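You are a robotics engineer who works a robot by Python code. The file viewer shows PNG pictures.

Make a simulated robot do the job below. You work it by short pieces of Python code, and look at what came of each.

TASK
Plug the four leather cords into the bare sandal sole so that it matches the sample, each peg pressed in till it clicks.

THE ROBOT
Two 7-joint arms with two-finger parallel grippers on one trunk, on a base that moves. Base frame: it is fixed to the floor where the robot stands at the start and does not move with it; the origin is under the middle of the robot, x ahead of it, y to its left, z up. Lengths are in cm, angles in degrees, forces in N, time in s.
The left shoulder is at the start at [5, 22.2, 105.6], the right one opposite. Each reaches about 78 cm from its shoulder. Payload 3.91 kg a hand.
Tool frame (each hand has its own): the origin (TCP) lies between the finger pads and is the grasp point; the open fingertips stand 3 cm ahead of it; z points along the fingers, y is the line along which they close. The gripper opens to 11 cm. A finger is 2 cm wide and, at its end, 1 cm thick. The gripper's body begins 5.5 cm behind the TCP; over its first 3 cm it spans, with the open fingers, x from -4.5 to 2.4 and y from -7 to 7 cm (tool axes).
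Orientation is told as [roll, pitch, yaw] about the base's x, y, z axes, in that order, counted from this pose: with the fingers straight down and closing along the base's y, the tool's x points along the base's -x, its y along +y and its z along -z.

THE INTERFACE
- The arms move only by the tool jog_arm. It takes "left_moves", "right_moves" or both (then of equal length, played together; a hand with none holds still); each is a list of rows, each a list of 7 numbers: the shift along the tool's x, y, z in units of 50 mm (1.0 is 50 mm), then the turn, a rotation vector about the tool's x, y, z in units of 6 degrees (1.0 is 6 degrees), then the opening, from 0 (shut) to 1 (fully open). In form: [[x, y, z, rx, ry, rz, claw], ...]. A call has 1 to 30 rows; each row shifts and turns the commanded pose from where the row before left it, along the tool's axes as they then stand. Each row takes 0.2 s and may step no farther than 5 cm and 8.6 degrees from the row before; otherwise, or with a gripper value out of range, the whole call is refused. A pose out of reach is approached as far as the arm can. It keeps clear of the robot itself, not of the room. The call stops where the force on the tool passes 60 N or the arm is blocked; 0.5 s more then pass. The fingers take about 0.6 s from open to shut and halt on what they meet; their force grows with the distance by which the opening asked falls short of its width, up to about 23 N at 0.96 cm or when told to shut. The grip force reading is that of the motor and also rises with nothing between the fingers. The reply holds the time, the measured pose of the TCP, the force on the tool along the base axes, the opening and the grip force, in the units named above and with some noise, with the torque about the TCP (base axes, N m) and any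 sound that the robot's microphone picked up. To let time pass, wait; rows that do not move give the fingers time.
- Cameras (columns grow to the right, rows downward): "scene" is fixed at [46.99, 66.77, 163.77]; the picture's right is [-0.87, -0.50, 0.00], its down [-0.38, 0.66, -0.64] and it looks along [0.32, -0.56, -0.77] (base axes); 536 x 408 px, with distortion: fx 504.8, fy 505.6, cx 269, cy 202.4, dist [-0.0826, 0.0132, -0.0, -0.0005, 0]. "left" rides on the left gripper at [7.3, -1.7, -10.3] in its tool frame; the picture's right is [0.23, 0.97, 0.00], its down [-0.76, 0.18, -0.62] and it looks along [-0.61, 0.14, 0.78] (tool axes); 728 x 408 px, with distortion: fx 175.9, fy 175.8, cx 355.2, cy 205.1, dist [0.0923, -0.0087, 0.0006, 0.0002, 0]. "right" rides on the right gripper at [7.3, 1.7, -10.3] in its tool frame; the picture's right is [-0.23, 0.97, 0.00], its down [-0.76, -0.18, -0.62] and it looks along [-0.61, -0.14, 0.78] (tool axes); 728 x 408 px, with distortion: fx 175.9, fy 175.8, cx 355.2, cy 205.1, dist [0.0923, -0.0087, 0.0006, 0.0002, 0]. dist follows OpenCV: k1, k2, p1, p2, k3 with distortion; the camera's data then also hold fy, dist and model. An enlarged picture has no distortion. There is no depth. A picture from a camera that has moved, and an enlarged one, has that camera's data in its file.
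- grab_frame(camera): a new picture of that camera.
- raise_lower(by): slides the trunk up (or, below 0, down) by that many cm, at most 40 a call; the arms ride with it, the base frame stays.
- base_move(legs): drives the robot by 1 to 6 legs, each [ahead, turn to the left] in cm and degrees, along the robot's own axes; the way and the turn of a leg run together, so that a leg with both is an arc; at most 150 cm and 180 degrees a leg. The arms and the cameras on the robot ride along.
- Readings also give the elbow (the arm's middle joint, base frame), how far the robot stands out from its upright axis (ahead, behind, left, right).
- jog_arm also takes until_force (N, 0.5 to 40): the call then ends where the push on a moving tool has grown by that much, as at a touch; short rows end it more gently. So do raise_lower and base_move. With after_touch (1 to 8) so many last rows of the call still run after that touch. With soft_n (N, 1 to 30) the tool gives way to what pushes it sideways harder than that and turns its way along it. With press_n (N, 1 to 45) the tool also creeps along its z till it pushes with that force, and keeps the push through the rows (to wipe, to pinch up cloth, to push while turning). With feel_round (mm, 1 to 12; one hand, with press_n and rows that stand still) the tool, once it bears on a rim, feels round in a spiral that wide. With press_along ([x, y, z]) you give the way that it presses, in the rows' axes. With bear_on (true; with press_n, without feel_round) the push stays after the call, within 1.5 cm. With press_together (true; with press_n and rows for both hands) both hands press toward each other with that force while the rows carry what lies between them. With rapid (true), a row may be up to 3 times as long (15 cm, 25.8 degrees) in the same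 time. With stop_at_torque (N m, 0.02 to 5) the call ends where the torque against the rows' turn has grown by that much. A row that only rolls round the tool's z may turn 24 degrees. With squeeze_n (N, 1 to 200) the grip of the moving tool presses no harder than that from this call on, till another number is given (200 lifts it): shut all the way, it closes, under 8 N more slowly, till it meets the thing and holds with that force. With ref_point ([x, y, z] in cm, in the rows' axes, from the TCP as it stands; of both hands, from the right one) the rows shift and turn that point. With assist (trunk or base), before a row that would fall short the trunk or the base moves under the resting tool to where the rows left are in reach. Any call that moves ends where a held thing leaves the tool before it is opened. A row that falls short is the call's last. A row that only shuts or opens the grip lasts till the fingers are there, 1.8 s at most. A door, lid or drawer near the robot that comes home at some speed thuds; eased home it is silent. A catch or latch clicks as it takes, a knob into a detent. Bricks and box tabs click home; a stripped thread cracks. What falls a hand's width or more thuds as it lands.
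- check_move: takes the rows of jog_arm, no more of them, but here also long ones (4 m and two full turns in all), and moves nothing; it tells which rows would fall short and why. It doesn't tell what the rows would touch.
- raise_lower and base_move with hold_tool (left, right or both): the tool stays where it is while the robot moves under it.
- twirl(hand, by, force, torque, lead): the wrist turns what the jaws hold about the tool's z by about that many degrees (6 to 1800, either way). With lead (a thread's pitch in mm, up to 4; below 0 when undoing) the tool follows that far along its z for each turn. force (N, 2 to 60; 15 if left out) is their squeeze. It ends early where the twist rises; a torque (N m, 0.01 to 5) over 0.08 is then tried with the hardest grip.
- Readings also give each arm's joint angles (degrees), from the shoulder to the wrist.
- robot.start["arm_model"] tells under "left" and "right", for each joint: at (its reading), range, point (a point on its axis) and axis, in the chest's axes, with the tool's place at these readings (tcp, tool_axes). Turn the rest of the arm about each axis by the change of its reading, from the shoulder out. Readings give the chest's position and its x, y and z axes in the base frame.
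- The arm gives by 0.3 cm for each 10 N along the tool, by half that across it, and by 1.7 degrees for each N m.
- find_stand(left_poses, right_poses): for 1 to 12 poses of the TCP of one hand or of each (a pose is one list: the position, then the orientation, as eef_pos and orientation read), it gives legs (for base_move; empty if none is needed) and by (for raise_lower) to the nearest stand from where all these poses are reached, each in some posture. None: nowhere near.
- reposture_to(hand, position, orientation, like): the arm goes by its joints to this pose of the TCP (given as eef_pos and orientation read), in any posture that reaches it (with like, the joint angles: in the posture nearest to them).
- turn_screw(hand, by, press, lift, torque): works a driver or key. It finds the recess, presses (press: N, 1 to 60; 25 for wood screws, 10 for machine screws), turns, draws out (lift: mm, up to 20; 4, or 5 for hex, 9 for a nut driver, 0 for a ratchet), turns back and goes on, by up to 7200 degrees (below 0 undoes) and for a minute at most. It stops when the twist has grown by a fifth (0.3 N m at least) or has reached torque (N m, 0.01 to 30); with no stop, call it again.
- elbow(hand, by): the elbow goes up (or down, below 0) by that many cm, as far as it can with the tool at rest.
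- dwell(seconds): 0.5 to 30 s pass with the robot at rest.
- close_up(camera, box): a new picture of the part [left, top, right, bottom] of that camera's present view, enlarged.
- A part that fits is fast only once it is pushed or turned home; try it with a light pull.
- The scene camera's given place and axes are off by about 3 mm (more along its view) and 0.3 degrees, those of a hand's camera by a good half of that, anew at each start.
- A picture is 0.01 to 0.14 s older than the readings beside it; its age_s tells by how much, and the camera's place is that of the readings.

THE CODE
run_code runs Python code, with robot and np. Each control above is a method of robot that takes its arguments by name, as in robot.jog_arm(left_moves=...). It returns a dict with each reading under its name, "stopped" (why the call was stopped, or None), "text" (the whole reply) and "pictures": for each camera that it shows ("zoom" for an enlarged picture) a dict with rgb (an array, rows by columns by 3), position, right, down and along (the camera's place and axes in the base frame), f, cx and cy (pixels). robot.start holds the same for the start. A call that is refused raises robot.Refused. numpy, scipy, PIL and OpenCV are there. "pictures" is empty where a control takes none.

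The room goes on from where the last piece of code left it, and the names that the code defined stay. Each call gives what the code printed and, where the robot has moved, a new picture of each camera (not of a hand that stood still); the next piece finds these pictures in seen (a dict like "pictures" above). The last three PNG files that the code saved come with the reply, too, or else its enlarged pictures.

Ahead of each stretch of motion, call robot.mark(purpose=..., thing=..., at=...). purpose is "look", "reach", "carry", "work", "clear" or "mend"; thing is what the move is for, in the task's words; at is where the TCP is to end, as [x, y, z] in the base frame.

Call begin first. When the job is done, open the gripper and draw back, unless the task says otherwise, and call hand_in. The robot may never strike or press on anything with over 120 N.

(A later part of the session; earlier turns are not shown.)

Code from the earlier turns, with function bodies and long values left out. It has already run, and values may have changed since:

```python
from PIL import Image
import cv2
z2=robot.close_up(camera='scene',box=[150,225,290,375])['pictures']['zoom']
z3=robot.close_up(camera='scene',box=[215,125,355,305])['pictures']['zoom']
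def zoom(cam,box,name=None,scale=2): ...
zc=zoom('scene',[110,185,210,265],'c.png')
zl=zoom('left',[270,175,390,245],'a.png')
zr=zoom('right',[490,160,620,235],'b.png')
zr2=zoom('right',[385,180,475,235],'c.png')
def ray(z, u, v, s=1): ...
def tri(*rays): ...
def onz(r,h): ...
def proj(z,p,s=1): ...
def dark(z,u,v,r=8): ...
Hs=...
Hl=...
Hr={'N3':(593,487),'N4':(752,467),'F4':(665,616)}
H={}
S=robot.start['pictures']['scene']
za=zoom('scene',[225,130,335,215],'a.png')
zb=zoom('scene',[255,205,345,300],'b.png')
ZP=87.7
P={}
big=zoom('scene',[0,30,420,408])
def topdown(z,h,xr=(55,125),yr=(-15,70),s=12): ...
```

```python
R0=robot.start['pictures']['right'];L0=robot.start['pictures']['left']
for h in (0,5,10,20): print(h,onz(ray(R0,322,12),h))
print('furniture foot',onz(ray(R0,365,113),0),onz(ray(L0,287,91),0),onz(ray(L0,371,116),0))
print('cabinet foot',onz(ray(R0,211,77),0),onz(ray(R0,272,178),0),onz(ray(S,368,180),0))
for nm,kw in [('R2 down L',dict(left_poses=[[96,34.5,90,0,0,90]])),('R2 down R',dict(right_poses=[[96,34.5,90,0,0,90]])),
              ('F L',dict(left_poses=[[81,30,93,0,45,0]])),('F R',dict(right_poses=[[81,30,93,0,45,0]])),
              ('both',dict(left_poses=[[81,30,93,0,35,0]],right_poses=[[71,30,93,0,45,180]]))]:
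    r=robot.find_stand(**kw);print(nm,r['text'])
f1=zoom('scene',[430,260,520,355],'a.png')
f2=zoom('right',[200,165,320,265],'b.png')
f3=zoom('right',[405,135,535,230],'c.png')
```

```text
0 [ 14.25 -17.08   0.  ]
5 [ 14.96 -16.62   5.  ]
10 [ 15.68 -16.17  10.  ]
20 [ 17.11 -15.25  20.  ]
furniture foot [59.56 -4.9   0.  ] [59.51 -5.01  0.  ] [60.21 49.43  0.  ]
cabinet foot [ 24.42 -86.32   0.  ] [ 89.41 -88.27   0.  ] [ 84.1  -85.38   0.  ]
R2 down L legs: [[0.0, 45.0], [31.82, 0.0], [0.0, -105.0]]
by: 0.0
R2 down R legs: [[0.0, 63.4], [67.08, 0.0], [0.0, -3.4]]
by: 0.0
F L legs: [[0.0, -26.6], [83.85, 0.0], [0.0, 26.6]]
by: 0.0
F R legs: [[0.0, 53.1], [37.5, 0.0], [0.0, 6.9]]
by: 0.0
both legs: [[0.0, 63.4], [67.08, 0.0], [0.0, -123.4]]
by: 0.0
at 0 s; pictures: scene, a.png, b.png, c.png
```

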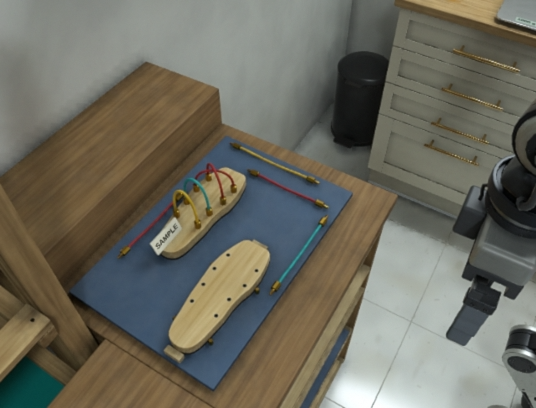

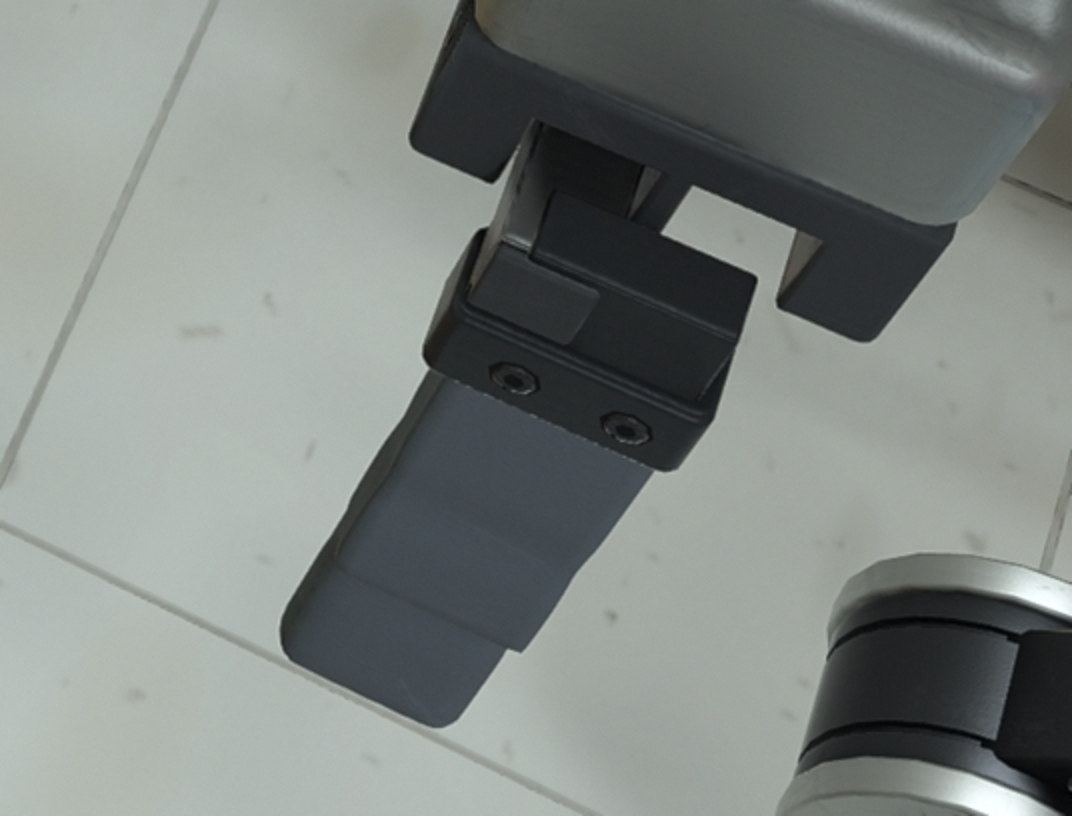

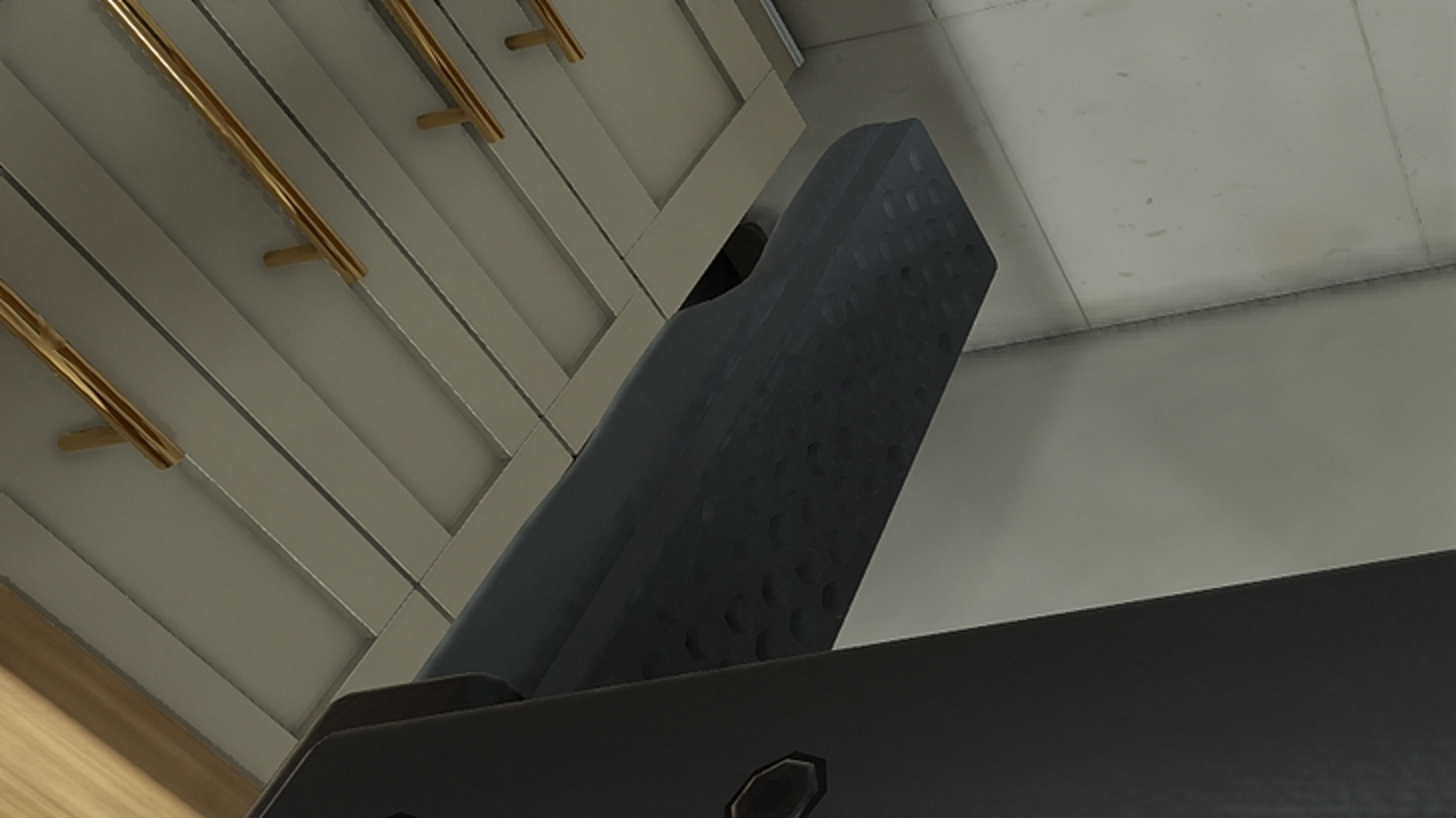

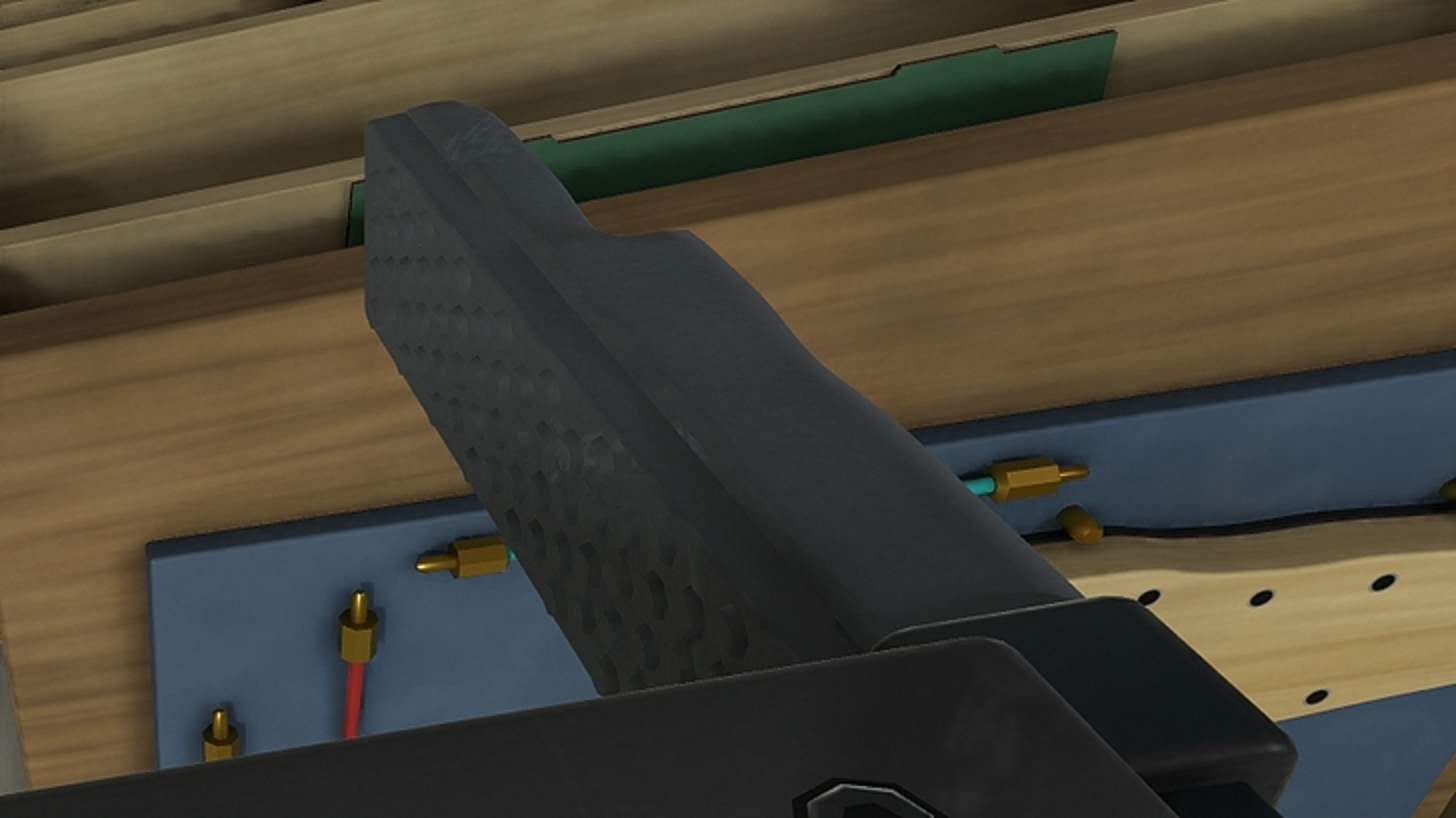

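```python
from scipy.spatial.transform import Rotation as Ro, Slerp
B0=np.diag([-1.,1,-1])
def o2R(o): return Ro.from_euler('xyz',o,degrees=True).as_matrix()@B0
def R2o(R): return Ro.from_matrix(R@B0.T).as_euler('xyz',degrees=True)
st=robot.start
Rr=o2R(st['right_orientation']);pr=np.array(st['right_eef_pos'])
def intool(r,p,R,y):
    o=R.T@(r[0]-p);d=R.T@r[1];return o+d*(y-o[1])/d[1]
for uv in [(917,119),(998,266),(833,648),(560,690)]: print(intool(ray(f2,*uv,2),pr,Rr,-5.5))
for uv in [(367,123),(366,320),(600,692)]: print(intool(ray(f3,*uv,2),pr,Rr,5.5))
def topdown2(z,h,xr,yr,s):
    xs=np.arange(xr[1],xr[0],-1/s);ys=np.arange(yr[1],yr[0],-1/s)
    X,Y=np.meshgrid(xs,ys,indexing='ij');Q=np.stack([X,Y,np.full_like(X,h)],-1)-z['position']
    a=Q@z['along'];x=(Q@z['right'])/a;y=(Q@z['down'])/a
    k1,k2=z['dist'][:2];r2=x*x+y*y;g=1+k1*r2+k2*r2*r2
    u=z['cx']+z['f']*x*g;v=z['cy']+z['f']*y*g;u[(r2>6)|(a<=0)]=-5
    im=cv2.remap(z['rgb'],u.astype('f4'),v.astype('f4'),cv2.INTER_CUBIC)
    for x in range(xr[0],xr[1],20):
        r=int((xr[1]-x)*s);cv2.line(im,(0,r),(im.shape[1],r),(255,255,255),1);cv2.putText(im,f'x{x}',(2,r-2),0,0.5,(255,255,0))
    for y in range(yr[0],yr[1],20):
        c=int((yr[1]-y)*s);cv2.line(im,(c,0),(c,im.shape[0]),(255,255,255),1);cv2.putText(im,f'y{y}',(c+2,12),0,0.5,(255,255,0))
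    return im
Image.fromarray(np.vstack([topdown2(R0,0,(-20,100),(-100,160),4),topdown2(L0,0,(-20,100),(-100,160),4)])).save('a.png')
zoom('right',[270,0,390,60],'b.png')
zoom('left',[380,100,728,408],'c.png');
```

```text
[ 0.92 -5.5   2.77]
[-0.98 -5.5   2.79]
[-1.   -5.5  -2.45]
[ 1.06 -5.5  -4.4 ]
[0.87 5.5  2.93]
[-1.1   5.5   2.95]
[-1.03  5.5  -2.38]
at 0 s; pictures: a.png, b.png, c.png
```

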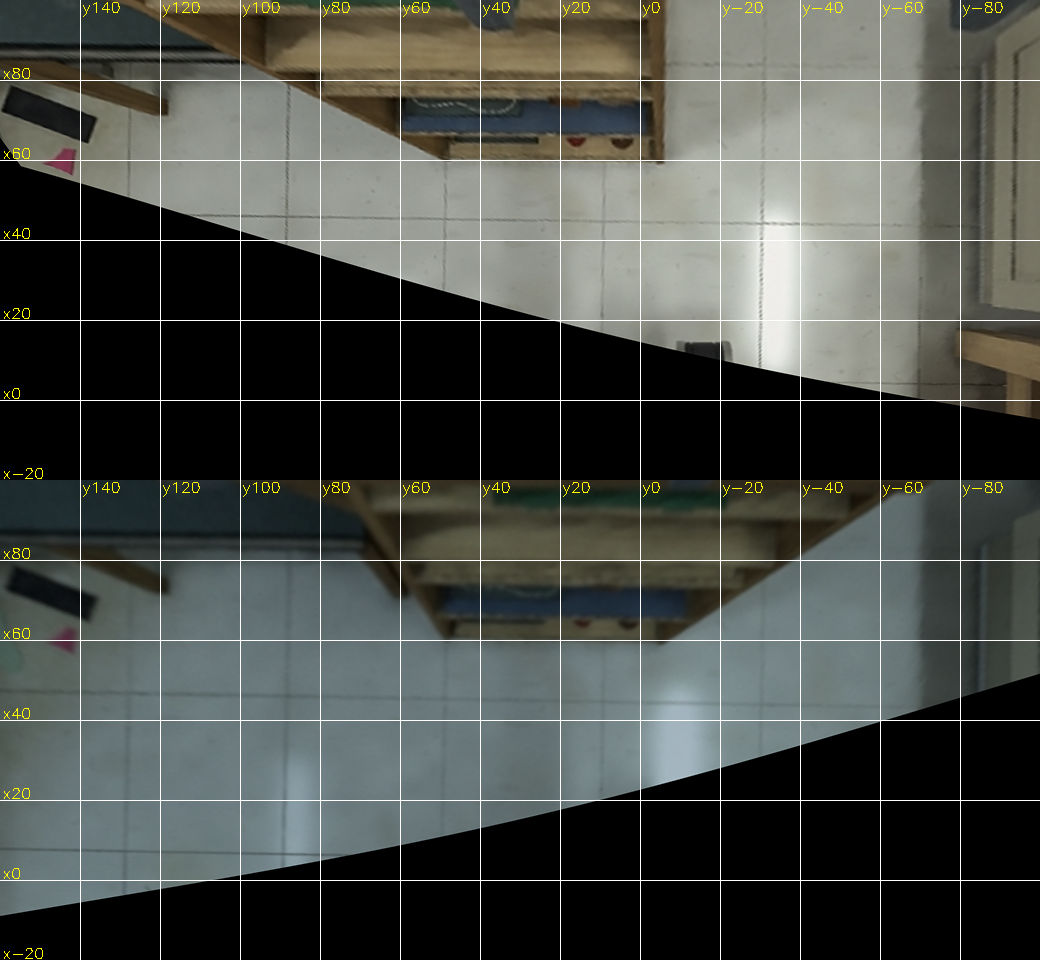

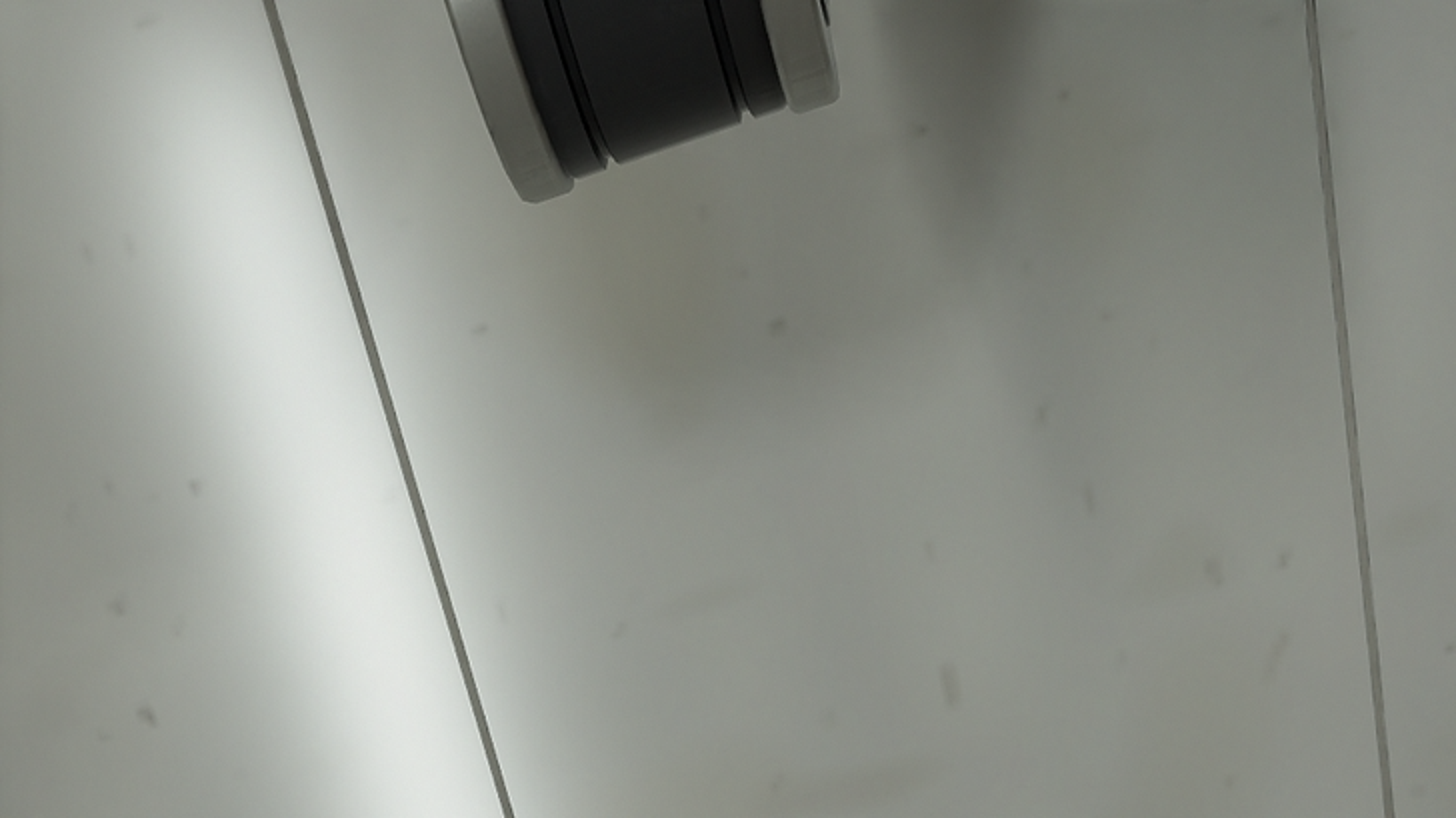

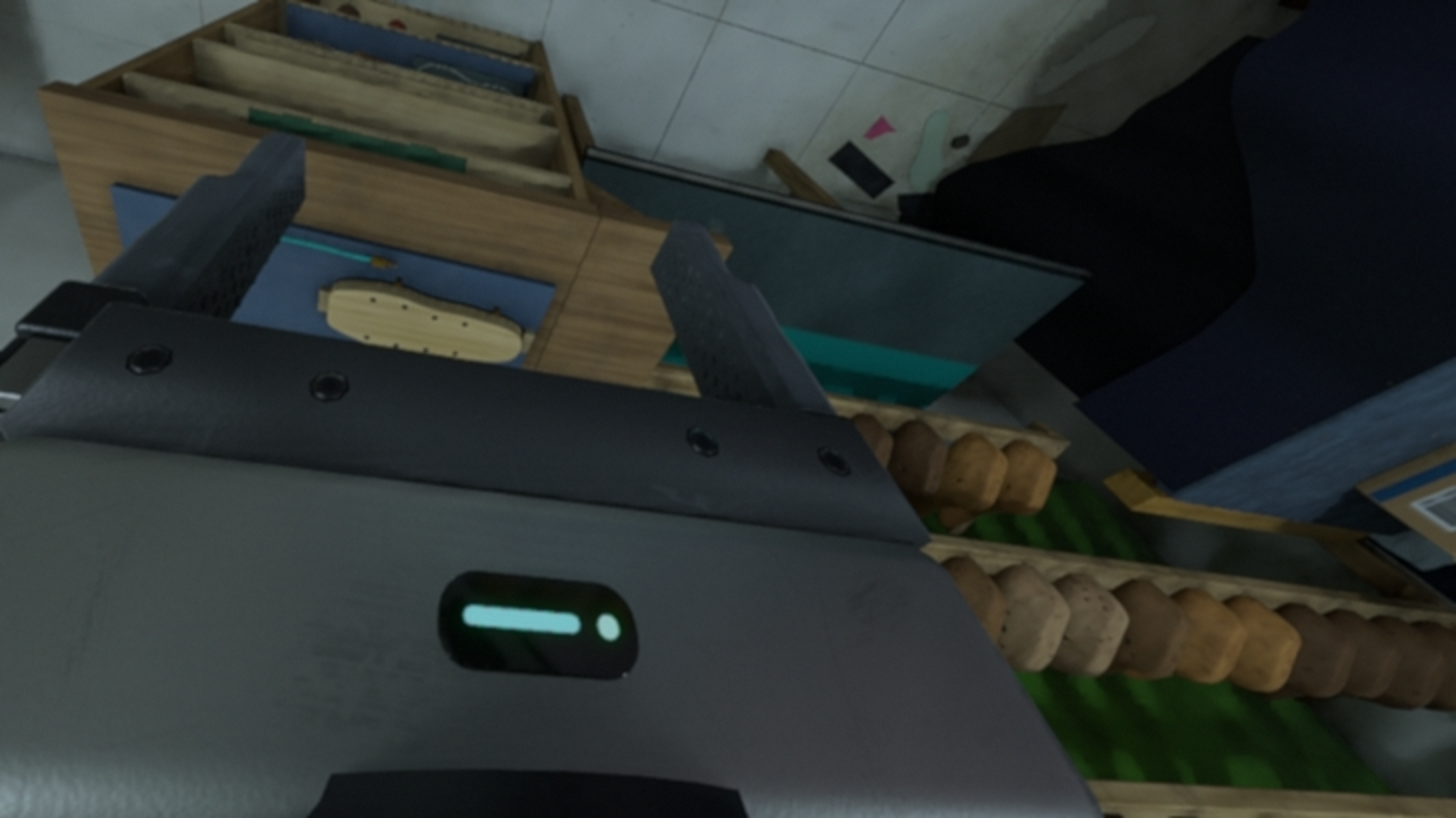

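```python
AM=robot.start['arm_model']
def rotm(ax,deg): return Ro.from_rotvec(np.array(ax,float)/np.linalg.norm(ax)*np.radians(deg)).as_matrix()
def fk(h,q):
    m=AM[h];R=np.eye(3);t=np.zeros(3);pts=[];axs=[]
    for i in range(7):
        p=np.array(m['point'][i]);a=np.array(m['axis'][i]);a=a/np.linalg.norm(a)
        pts.append(R@p+t);axs.append(R@a)
        Ri=rotm(a,q[i]-m['at'][i]);t=R@(p-Ri@p)+t;R=R@Ri
    return R@np.array(m['tcp'])+t,R@np.array(m['tool_axes']).T,np.array(pts),np.array(axs)
for h in ('left','right'):
    p,R,pts,axs=fk(h,np.zeros(7));print(h,p);print(R);print(np.hstack([pts,axs]))
g=zoom('scene',[425,100,536,350],'a.png',2)
Rl=o2R(st['left_orientation']);pl=np.array(st['left_eef_pos'])
print(proj(S,L0['position']))
for uv in [(454,230),(468,187),(487,187),(473,241)]: print([intool(ray(S,*uv),pl,Rl,y) for y in (0,2,4)])
def intoolx(r,p,R,x):
    o=R.T@(r[0]-p);d=R.T@r[1];return o+d*(x-o[0])/d[0]
for uv in [(165,310),(209,252),(505,209),(560,266)]: print(intoolx(ray(R0,*uv),pr,Rr,2.4))
for x in (100,104,108,112):
    print(x,robot.find_stand(right_poses=[[x,45,100,0,0,0]],left_poses=[[x-15,60,100,0,0,0]])['text'].replace('\n',' '),'|',robot.find_stand(right_poses=[[x,45,100,0,0,0]])['text'].replace('\n',' '))
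```

```text
left [  5.    22.21 -77.56]
[[-1. -0.  0.]
 [-0.  1. -0.]
 [-0. -0. -1.]]
[[  5.    15.78   0.     0.    -1.     0.  ]
 [  5.    22.22   0.     1.     0.     0.  ]
 [  5.    22.22  -8.93  -0.     0.     1.  ]
 [  7.    22.22 -29.76   0.    -1.    -0.  ]
 [  5.    22.22 -38.98  -0.     0.     1.  ]
 [  5.    22.22 -58.56   0.    -1.     0.  ]
 [  5.    22.22 -64.06  -0.     0.     1.  ]]
right [  5.01 -22.23 -77.57]
[[-1. -0. -0.]
 [-0.  1. -0.]
 [ 0. -0. -1.]]
[[  5.   -15.78   0.     0.    -1.     0.  ]
 [  5.   -22.22   0.    -1.     0.    -0.  ]
 [  5.   -22.22  -8.93   0.     0.    -1.  ]
 [  6.99 -22.23 -29.77  -0.    -1.    -0.  ]
 [  5.   -22.23 -38.98  -0.    -0.    -1.  ]
 [  5.   -22.22 -58.57   0.    -1.     0.  ]
 [  5.   -22.22 -64.07  -0.    -0.    -1.  ]]
[617.29 226.77]
[array([-4.3 ,  0.  , -4.18]), array([-4.36,  2.  , -6.45]), array([-4.43,  4.  , -8.72])]
[array([-4.73,  0.  , -9.91]), array([ -4.77,   2.  , -11.83]), array([ -4.81,   4.  , -13.75])]
[array([ -3.35,   0.  , -10.69]), array([ -3.47,   2.  , -12.56]), array([ -3.6 ,   4.  , -14.43])]
[array([-2.35,  0.  , -3.77]), array([-2.54,  2.  , -6.07]), array([-2.72,  4.  , -8.36])]
[ 2.4  -5.1  -7.53]
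[ 2.4  -5.26 -5.48]
[ 2.4   5.35 -5.74]
[ 2.4   5.23 -7.62]
100 legs: None by: None | legs: [[0.0, 63.4], [67.08, 0.0], [0.0, -3.4]] by: 10.0
104 legs: None by: None | legs: [[0.0, 63.4], [67.08, 0.0], [0.0, -3.4]] by: 10.0
108 legs: None by: None | legs: None by: None
112 legs: None by: None | legs: None by: None
at 0 s; pictures: scene, a.png
```

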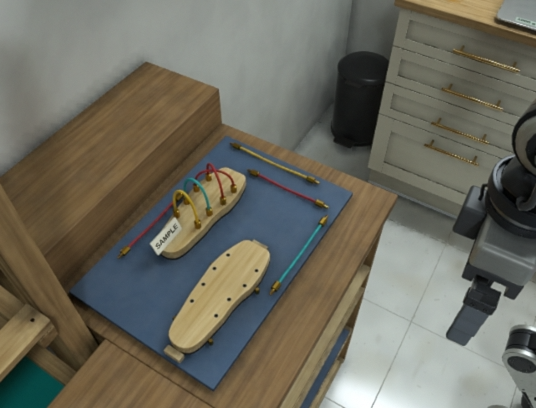

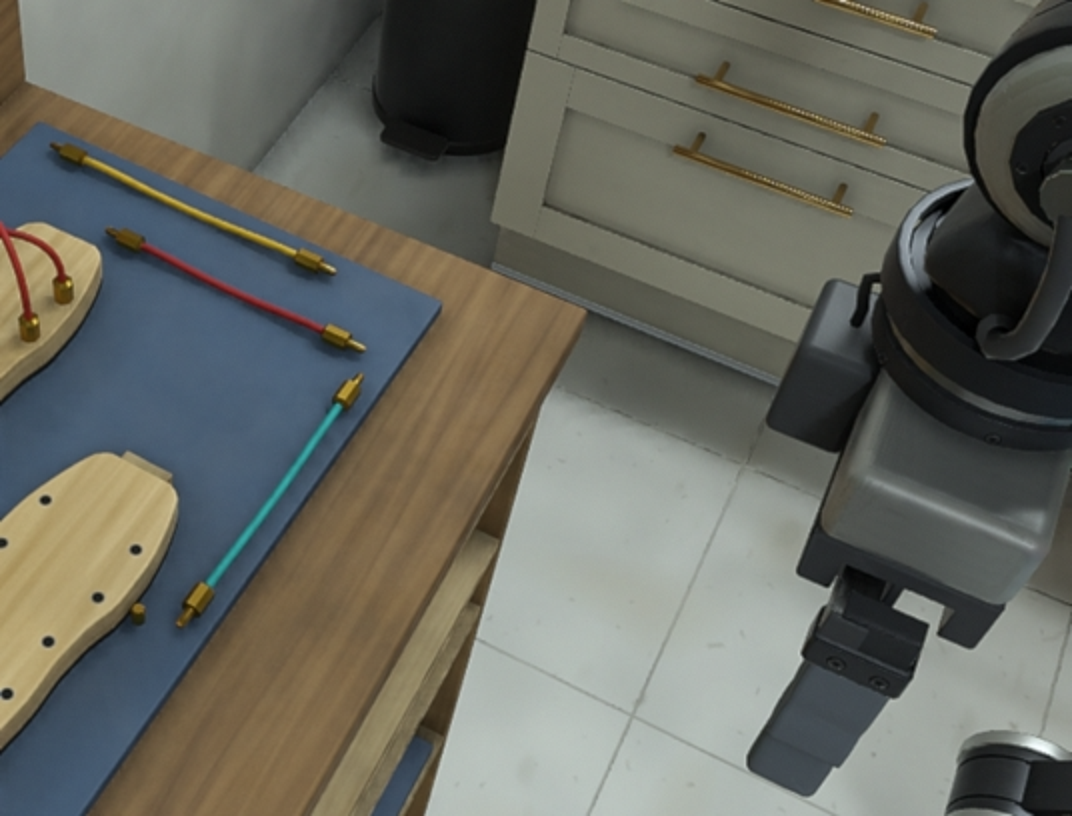

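```python
def U(v): v=np.array(v,float);return v/np.linalg.norm(v)
def az(d): return np.array([np.cos(np.radians(d)),np.sin(np.radians(d)),0])
Zup=np.array([0,0,1.])
def frame(a,s,th):
    a=U(a);s=U(s-np.dot(s,a)*a);c,n=np.cos(np.radians(th)),np.sin(np.radians(th))
    z=a*c-s*n;x=-a*n-s*c;return np.column_stack([x,np.cross(z,x),z])
RNG=np.array(AM['left']['range'])
q4s=np.linspace(7.9,144,400)
def Ry_(d): return rotm([0,-1,0],d)
wv=np.array([np.array([2,0,-29.76])+Ry_(q)@np.array([-2,0,-28.8]) for q in q4s]);wd=np.linalg.norm(wv,axis=1)
SW=np.arange(0,360,5.)
def ik(h,p,R,base):
    bx,by,hd,cz=base;Rb=rotm(Zup,hd);sg=1 if h=='left' else -1
    p=Rb.T@(np.array(p)-[bx,by,cz]);R=Rb.T@R
    Sh=np.array([5,22.22*sg,0]);W=p-19*R[:,2];v=W-Sh;d=np.linalg.norm(v)
    if d>wd[0] or d<wd[-1]: return None
    q4=np.interp(d,wd[::-1],q4s[::-1]);w=U(np.array([2,0,-29.76])+Ry_(q4)@np.array([-2,0,-28.8]))
    e=np.array([2,0,-29.76]);e1=U(e-(e@w)*w);A=np.column_stack([w,e1,np.cross(w,e1)])
    n=v/d;u1=U(-Zup+n[2]*n);u2=np.cross(n,u1)*sg
    E=np.cos(np.radians(SW))[:,None]*u1+np.sin(np.radians(SW))[:,None]*u2
    Ru=np.stack([np.tile(n,(len(SW),1)),E,np.cross(n,E)],-1)@A.T
    an=Ro.from_matrix(Ru).as_euler('YXZ',degrees=True)
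    Rw=np.transpose(Ru@Ry_(q4),(0,2,1))@R@B0.T
    aw=Ro.from_matrix(Rw).as_euler('ZYZ',degrees=True)
    out=[]
    for a_ in (an,an*[1,-1,1]+180):
        for w_ in (aw,aw*[1,-1,1]+[180,0,180]):
            q=np.column_stack([a_*[-1,sg,sg],np.full(len(SW),q4),w_*[sg,-1,sg]]);out.append((q+180)%360-180)
    Q=np.array(out);mar=np.minimum(Q-RNG[:,0],RNG[:,1]-Q).min(-1)
    el=Sh+Ru@e;elw=el@Rb.T+[bx,by,cz]
    ok=((elw[:,2]>96)|(elw[:,0]<48)|(elw[:,1]<-14))&((el[:,1]*sg>19)|(el[:,0]>24))
    return Q,np.where(ok,mar,-99),elw
print(ik('right',pr,Rr,(0,0,0,105.57))[1].max(1))
for h,(p,R) in dict(right=(pr,Rr),left=(pl,Rl)).items():
    Q,m,e=ik(h,p,R,(0,0,0,105.57));d=np.abs(Q-AM[h]['at']).sum(-1);i=np.unravel_index(d.argmin(),d.shape);print(h,i[0],SW[i[1]],Q[i])
def pose(c,a,s,th):
    R=frame(a,s,th);return np.array(c,float)-2.8*R[:,2],R
tiltA=U([0.5,0,-0.866])
KR={'Y':pose([92.8,1.1,88],az(-2.4),Zup,60),'R1':pose([85.3,6,88],az(-2.4),Zup,60),'T':pose([67.5,10.5,88],az(-92),Zup,60),
 'R2':pose([96,34.5,88],az(87),U([-.2,0,1]),70),'HO4':pose([77,37,105],tiltA,az(-92),60),'HO1':pose([76,27,103],tiltA,az(-92),60),
 'F4':pose([78.6,37.5,91],-Zup,az(-92),60),'F1':pose([78.4,26.8,91],-Zup,az(-92),60)}
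KL={'sb':pose([64,36,96],-Zup,az(170),65),'N4':pose([73.7,37.7,91],-Zup,az(175),65),'N1':pose([72.4,27,91],-Zup,az(175),65)}
res=[]
for bx in (22,28):
  for by in (10,17,24,31,38):
    for hd in (0,15,30,45,60):
      for cz in (105.6,114,122):
        b=(bx,by,hd,cz);ms=[]
        for h,K in (('right',KR),('left',KL)):
            for k,(p,R) in K.items():
                r=ik(h,p,R,b);ms.append(-99 if r is None else r[1].max())
        res.append((min(ms),b,np.round(ms)))
res.sort(key=lambda r:-r[0])
for r in res[:25]:print(round(r[0]),r[1],r[2])
```

```text
[ 14.03  15.6  -15.04 -15.04]
right 1 100.0 [ 129.26   17.8   -84.22   72.78  -56.53  115.8  -115.13]
left 2 115.0 [ -24.08  144.78   43.47   59.94  132.73 -115.52   12.75]
18 (22, 24, 30, 114) [57. 36. 18. 23. 30. 24. 53. 48. 21. 34. 18.]
17 (22, 24, 30, 105.6) [46. 34. 18. 26. 33. 25. 48. 43. 18. 34. 17.]
15 (22, 10, 45, 105.6) [44. 28. 15. 18. 34. 21. 49. 37. 32. 33. 23.]
15 (28, 17, 30, 122) [46. 29. 25. 34. 27. 16. 53. 43. 15. 40. 35.]
14 (28, 24, 30, 122) [47. 28. 21. 52. 19. 14. 46. 41. 16. 40. 24.]
14 (22, 17, 45, 114) [46. 27. 18. 44. 24. 15. 45. 38. 32. 25. 14.]
13 (28, 31, 15, 122) [62. 40. 24. 32. 27. 25. 56. 54. 13. 36. 23.]
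13 (22, 17, 45, 105.6) [44. 25. 20. 46. 26. 17. 40. 34. 29. 26. 13.]
13 (22, 17, 45, 122) [52. 33. 23. 35. 26. 19. 53. 47. 39. 23. 13.]
11 (22, 10, 45, 114) [46. 29. 18. 11. 32. 19. 53. 41. 35. 32. 23.]
11 (28, 31, 30, 122) [51. 30. 17. 61. 15. 15. 43. 43. 21. 29. 11.]
11 (28, 10, 45, 122) [37. 23. 24. 47. 23. 11. 48. 37. 29. 40. 31.]
10 (28, 31, 30, 114) [45. 24. 10. 53. 13. 12. 34. 34. 14. 28. 10.]
9 (28, 38, 15, 122) [68. 43. 22. 43. 26. 28. 54. 57. 23. 29.  9.]
8 (28, 10, 45, 105.6) [29. 14. 18. 48. 23.  8. 35. 23. 19. 42. 31.]
8 (28, 38, 15, 114) [61. 38. 15. 51. 23. 25. 45. 48. 15. 28.  8.]
8 (28, 24, 30, 114) [41. 22. 16. 53. 17. 10. 38. 33.  8. 32. 22.]
7 (28, 24, 45, 122) [40. 21. 12. 62.  8.  7. 35. 34. 26. 25. 12.]
7 (28, 31, 30, 105.6) [44. 22.  8. 48. 16. 13. 29. 30. 11. 27.  7.]
7 (28, 10, 45, 114) [31. 16. 21. 53. 21.  7. 39. 28. 22. 42. 31.]
7 (28, 17, 45, 122) [37. 20. 19. 61. 14.  7. 40. 33. 26. 33. 22.]
6 (28, 17, 30, 114) [40. 23. 21. 44. 24. 13. 45. 35.  6. 31. 31.]
6 (22, 10, 60, 105.6) [37. 20. 18. 46. 23. 12. 36. 28. 30. 12.  6.]
6 (22, 10, 60, 114) [37. 21. 20. 53. 20. 11. 41. 33. 30. 11.  6.]
6 (28, 38, 15, 105.6) [51. 36. 17. 46. 26. 26. 41. 44. 12. 26.  6.]
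at 0 s; pictures: none, as the robot has not moved
```

```python
def show(b,KR=KR,KL=KL):
    print('==',b, ' swivel -60..180')
    idx=[int(s%360/5) for s in range(-60,181,5)]
    for h,K in (('right',KR),('left',KL)):
        for k,(p,R) in K.items():
            r=ik(h,p,R,b)
            if r is None: print(k,'far');continue
            Q,m,e=r;i=np.unravel_index(m.argmax(),m.shape)
            print(f'{k:4s}','|'.join(''.join('.' if v<0 else str(min(9,int(v/5))) for v in m[j][idx]) for j in (0,1)),i[0],np.round(Q[i]).astype(int),np.round(e[i[1]]).astype(int))
for b in [(22,24,30,114),(26,26,22,121),(23,20,35,118),(29,40,10,118)]: show(b)
```

```text
== (22, 24, 30, 114)  swivel -60..180
Y    34445...............566677889999842..............|34332...............233455566777842.............. 0 [ 72  79 -82  87  65 -58  48] [ 58 -14 112]
R1   011...................455667777761...............|011...................344556677761............... 0 [ 13  71 -14 108  48 -78  55] [ 55 -15 105]
T    .................................................|..............................01123210........... 1 [ 108   57 -126  116  -91   97   -1] [ 64  -5 118]
R2   444444444444444444444444444444444444443210.......|443210.......01234444444444444444444443210....... 0 [ 72   9   3  25  14 -79 -69] [ 65  17 107]
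HO4  ....................6655544433332221.............|....................6666666666666421............. 0 [ 35  40 -14 114  66 -66 140] [60 -1 96]
HO1  ......................4444444442.................|......................4444444442................. 0 [ 12  54   6 120  84 -60 129] [ 54 -11  97]
F4   .......................777778876420..10..........|.......................9999999999754210.......... 1 [ 35  44 -31  91 -89  54 -44] [60 -3 97]
F1   .......................99999876431...............|.......................99999999997420............ 0 [ 19  59 -18  96 107 -56 124] [ 56 -11  99]
sb   ..............012344444444444444444444332211100..|................................................. 0 [  30    8  -56  123    3  -72 -150] [27 56 89]
N4   .................345556666666666655543321100.....|................................................. 0 [  66   11  -90   97    6  -55 -107] [ 37  62 102]
N1   ....................33333333333222211000.........|...................................00000......... 0 [  59   -5  -89   92   -1  -66 -107] [40 54 99]
== (26, 26, 22, 121)  swivel -60..180
Y    22233344555555566667778889999999986420...........|2222100..........011233445566778886420........... 0 [ 51  69 -65  86  54 -55  50] [ 59 -14 114]
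R1   ...................556667777777777420............|...................011223344455566420............ 0 [ 13  57 -19 107  35 -76  51] [ 53 -13 105]
T    .................................................|.............................0123343210.......... 1 [  93   47 -123  114 -100   91    3] [ 67  -4 121]
R2   222233333444455555555555555555555555543210.......|222210.......01234555555555555555555543210....... 0 [ 63   3  -9  28  23 -73 -68] [ 65  16 109]
HO4  .................555555555443210.14210...........|.................555555555555555550.10........... 0 [ 24  22 -11 116  57 -70 127] [55  2 96]
HO1  ...................444444444444443...............|...................4444444444444431.............. 0 [  8  35   4 121  75 -67 117] [50 -6 97]
F4   ..................9998888999987530..1210.........|..................9999999999999997643210......... 1 [ 31  35 -35  88 -92  52 -52] [ 58  -2 100]
F1   ...................899999999876431...00..........|...................89999999999999975310.......... 0 [ 16  42 -15  93  95 -63 118] [ 54  -8 100]
sb   ............0122222222222222222222222211000......|................................................. 0 [   6   13  -52  129  -14  -62 -153] [24 55 92]
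N4   .............2345667777777777776544322100........|................................................. 0 [  33   17  -70  105  -14  -57 -122] [35 61 97]
N1   .................4444455544444333222110..........|.................2111000......................... 0 [  45    2  -90   97  -17  -70 -103] [ 42  56 100]
== (23, 20, 35, 118)  swivel -60..180
Y    333444.............5666778899999972..............|333221.............1233445566778872.............. 0 [ 25  79 -36  92  55 -60  54] [ 60 -17 112]
R1   0001.................4556666666664...............|0001.................2233444556664............... 0 [ -1  64  -3 111  39 -80  59] [ 57 -16 105]
T    .................................................|.............................001234310........... 1 [  99   56 -125  116  -94   94    6] [ 68  -4 120]
R2   444444555566666666666666666666666666543210.......|443210.......01233456666666666666666543210....... 0 [ 64  10   5  32  13 -78 -66] [ 65  16 107]
HO4  ...................55554332210...221.............|...................5555555555555542.............. 0 [ 26  34  -9 117  57 -66 139] [60 -2 97]
HO1  ....................333333333333.................|....................333333333333................. 0 [  4  41  13 124  72 -64 128] [ 54 -10  96]
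F4   .....................7776777788752..110..........|.....................999999999999764310.......... 1 [ 24  37 -20  92 -99  55 -44] [59 -3 97]
F1   .....................9999999987531...............|.....................9999999999999631............ 0 [  7  41   2  98  88 -65 126] [55 -9 96]
sb   ...............01234444444444444444433221100.....|................................................. 0 [  33   17  -62  120    7  -59 -146] [24 56 94]
N4   ................12345666666666666554332110.......|................................................. 0 [  62   12  -92   92    2  -45 -108] [ 33  59 104]
N1   .....................3344443333322211100.........|................................................. 0 [  52   -2  -89   91   -5  -57 -111] [ 36  52 100]
== (29, 40, 10, 118)  swivel -60..180
Y    33444555555555566667788899999999986420...........|332100........00......0011222333344420........... 0 [ 70  68 -83  76  72 -49  27] [ 55  -5 114]
R1   01112...............5667788888888631.............|01110...............1223345566778631............. 0 [ 18  63 -20 101  49 -69  33] [ 48  -6 105]
T    .............................01211100............|.............................01223321............ 1 [ 101   59 -127  121 -108   93  -14] [ 58  -2 120]
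R2   01111222334445556666777888888888887643210........|01110.......01223456777888888888887643210........ 0 [ 69  22 -63  47  74 -70 -61] [ 66  14 109]
HO4  ...................5555555555555530..............|...................55555555555555421............. 0 [ 25  34  -9 118  80 -72 121] [53  5 96]
HO1  ..................555555555555542................|..................555555555555553................ 0 [ 12  35  13 116  90 -84 107] [48  3 95]
F4   .....................9999999876431....0..........|.....................999999999999764310.......... 0 [ 31  42 -34  93 100 -62 119] [54  3 99]
F1   ....................567889987654210..............|....................567889999999986421........... 1 [ 36  62 -48  89 -52  59 -81] [ 52  -5 107]
sb   .............33333333.22111111111221100..........|.............33333322.00.........011100.......... 0 [   6   -2  -70  126  -42  -82 -141] [34 61 89]
N4   ...............444555.5555555444433221100........|...............333221.00...........001100........ 0 [  42    7  -85  107  -20  -85 -105] [50 68 96]
N1   ......................11111110000................|......................0.........0................ 0 [ 44 -14 -91  89 -19 -89 -99] [51 57 98]
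at 0 s; pictures: none, as the robot has not moved
```

```python
from scipy.interpolate import PchipInterpolator
from scipy.spatial.transform import RotationSpline
last=dict(robot.start)
def upd(r,show=True):
    last.update({k:v for k,v in r.items() if k!='pictures'})
    if show:
        print('stopped:',r.get('stopped'),'t',r.get('t'))
        known=('t:','left_','right_','trunk','robot x','stands','chest')
        for l in r['text'].split('\n'):
            if not l.startswith(known): print('  >',l)
        for h in ('left','right'):
            print(' ',h,last[h+'_eef_pos'],last[h+'_orientation'],'F',last[h+'_ft_force'],'w',last[h+'_gripper_width'],'g',last[h+'_grasp_force'],'q',np.round(last[h+'_joint angles']).astype(int),'el',np.round(last[h+'_elbow']).astype(int))
    return r
def cur(h): return np.array(last[h+'_eef_pos'],float),o2R(last[h+'_orientation'])
BASE=(25,24,28,118)
p,R=pose([63,38,99],-Zup,az(176),65)
Q,m,e=ik('left',p,R,BASE);print(Q[0][8],m[0][8],e[8]);qlike=Q[0][8]
Rb=rotm(Zup,28);p0=Rb.T@(p-[25,24,0]);R0_=Rb.T@R
print(p0,R2o(R0_))
robot.mark(purpose='reach',thing='yellow leather cord',at=[float(v) for v in p])
upd(robot.raise_lower(by=12.5))
upd(robot.reposture_to(hand='left',position=p0.tolist(),orientation=R2o(R0_).tolist(),like=qlike.tolist()))
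print(last['stands out'],last['chest position'])
```

```text
[  32.28   18.8   -65.04  133.03   -5.17  -78.13 -134.11] 10.969276759091088 [29.48 60.46 94.14]
[ 37.97  -4.13 100.18] [  0.  65. 148.]
stopped: None t 2.1
  left [41.73, 34.14, 134.88] [0.0, 0.0, 0.2] F [0.5, -0.3, 0.1] w 11.01 g 0.0 q [ -23  146   41   60  134 -114   12] el [ 16  38 141]
  right [39.7, -6.95, 131.07] [0.1, 0.0, -0.1] F [0.7, 0.5, 0.9] w 11.02 g 0.1 q [ 130   18  -86   72  -56  115 -116] el [ 27 -29 137]
stopped: None t 7.5
  left [37.98, -4.12, 100.3] [-0.3, 65.0, 147.8] F [-0.1, 0.2, 1.3] w 11.01 g 0.0 q [  55   24  -84  133   -1  -79 -111] el [ 28  33 102]
  right [39.75, -6.99, 131.0] [0.1, 0.0, 0.0] F [0.2, 0.0, -0.1] w 11.02 g 0.1 q [ 130   18  -86   72  -56  115 -116] el [ 27 -29 137]
[44.3, 29.3, 38.7, 35.8] [0.17, 0.02, 118.07]
at 7 s; pictures: scene, right, left
```

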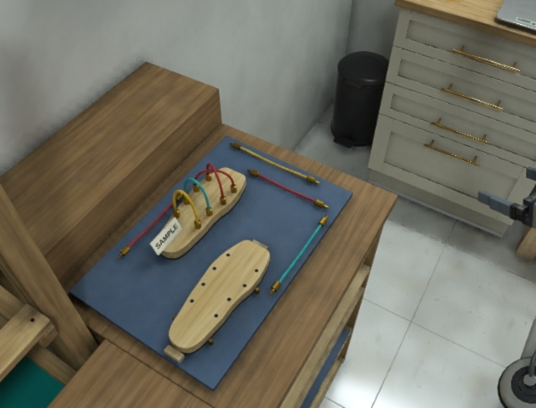

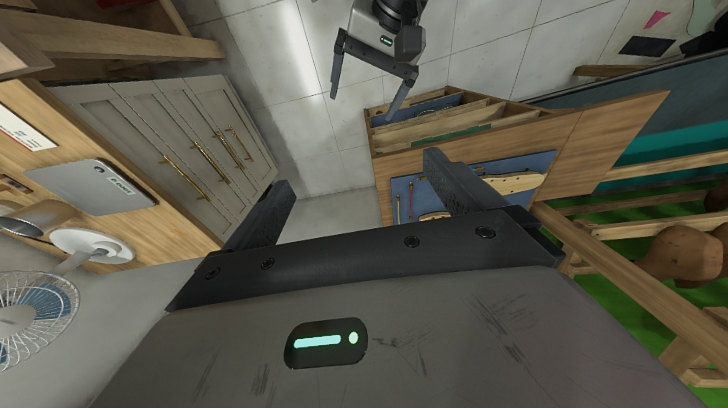

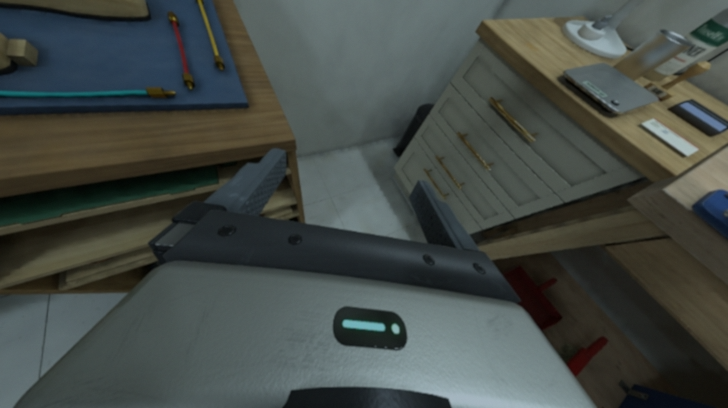

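```python
g1=zoom('right',[300,0,470,125],'a.png')
g2=zoom('scene',[440,330,536,408],'b.png',1)
g3=zoom('right',[385,170,475,230],'c.png')
g4=zoom('left',[130,0,260,110])
print(onz(ray(S,499,388),0),onz(ray(S,499,388),10))
print(proj(g1,seen['left']['position'],2))
```

```text
[  9.59 -20.97   0.  ] [ 11.87 -15.61  10.  ]
[856.84 311.47]
at 7 s; pictures: a.png, b.png, c.png
```

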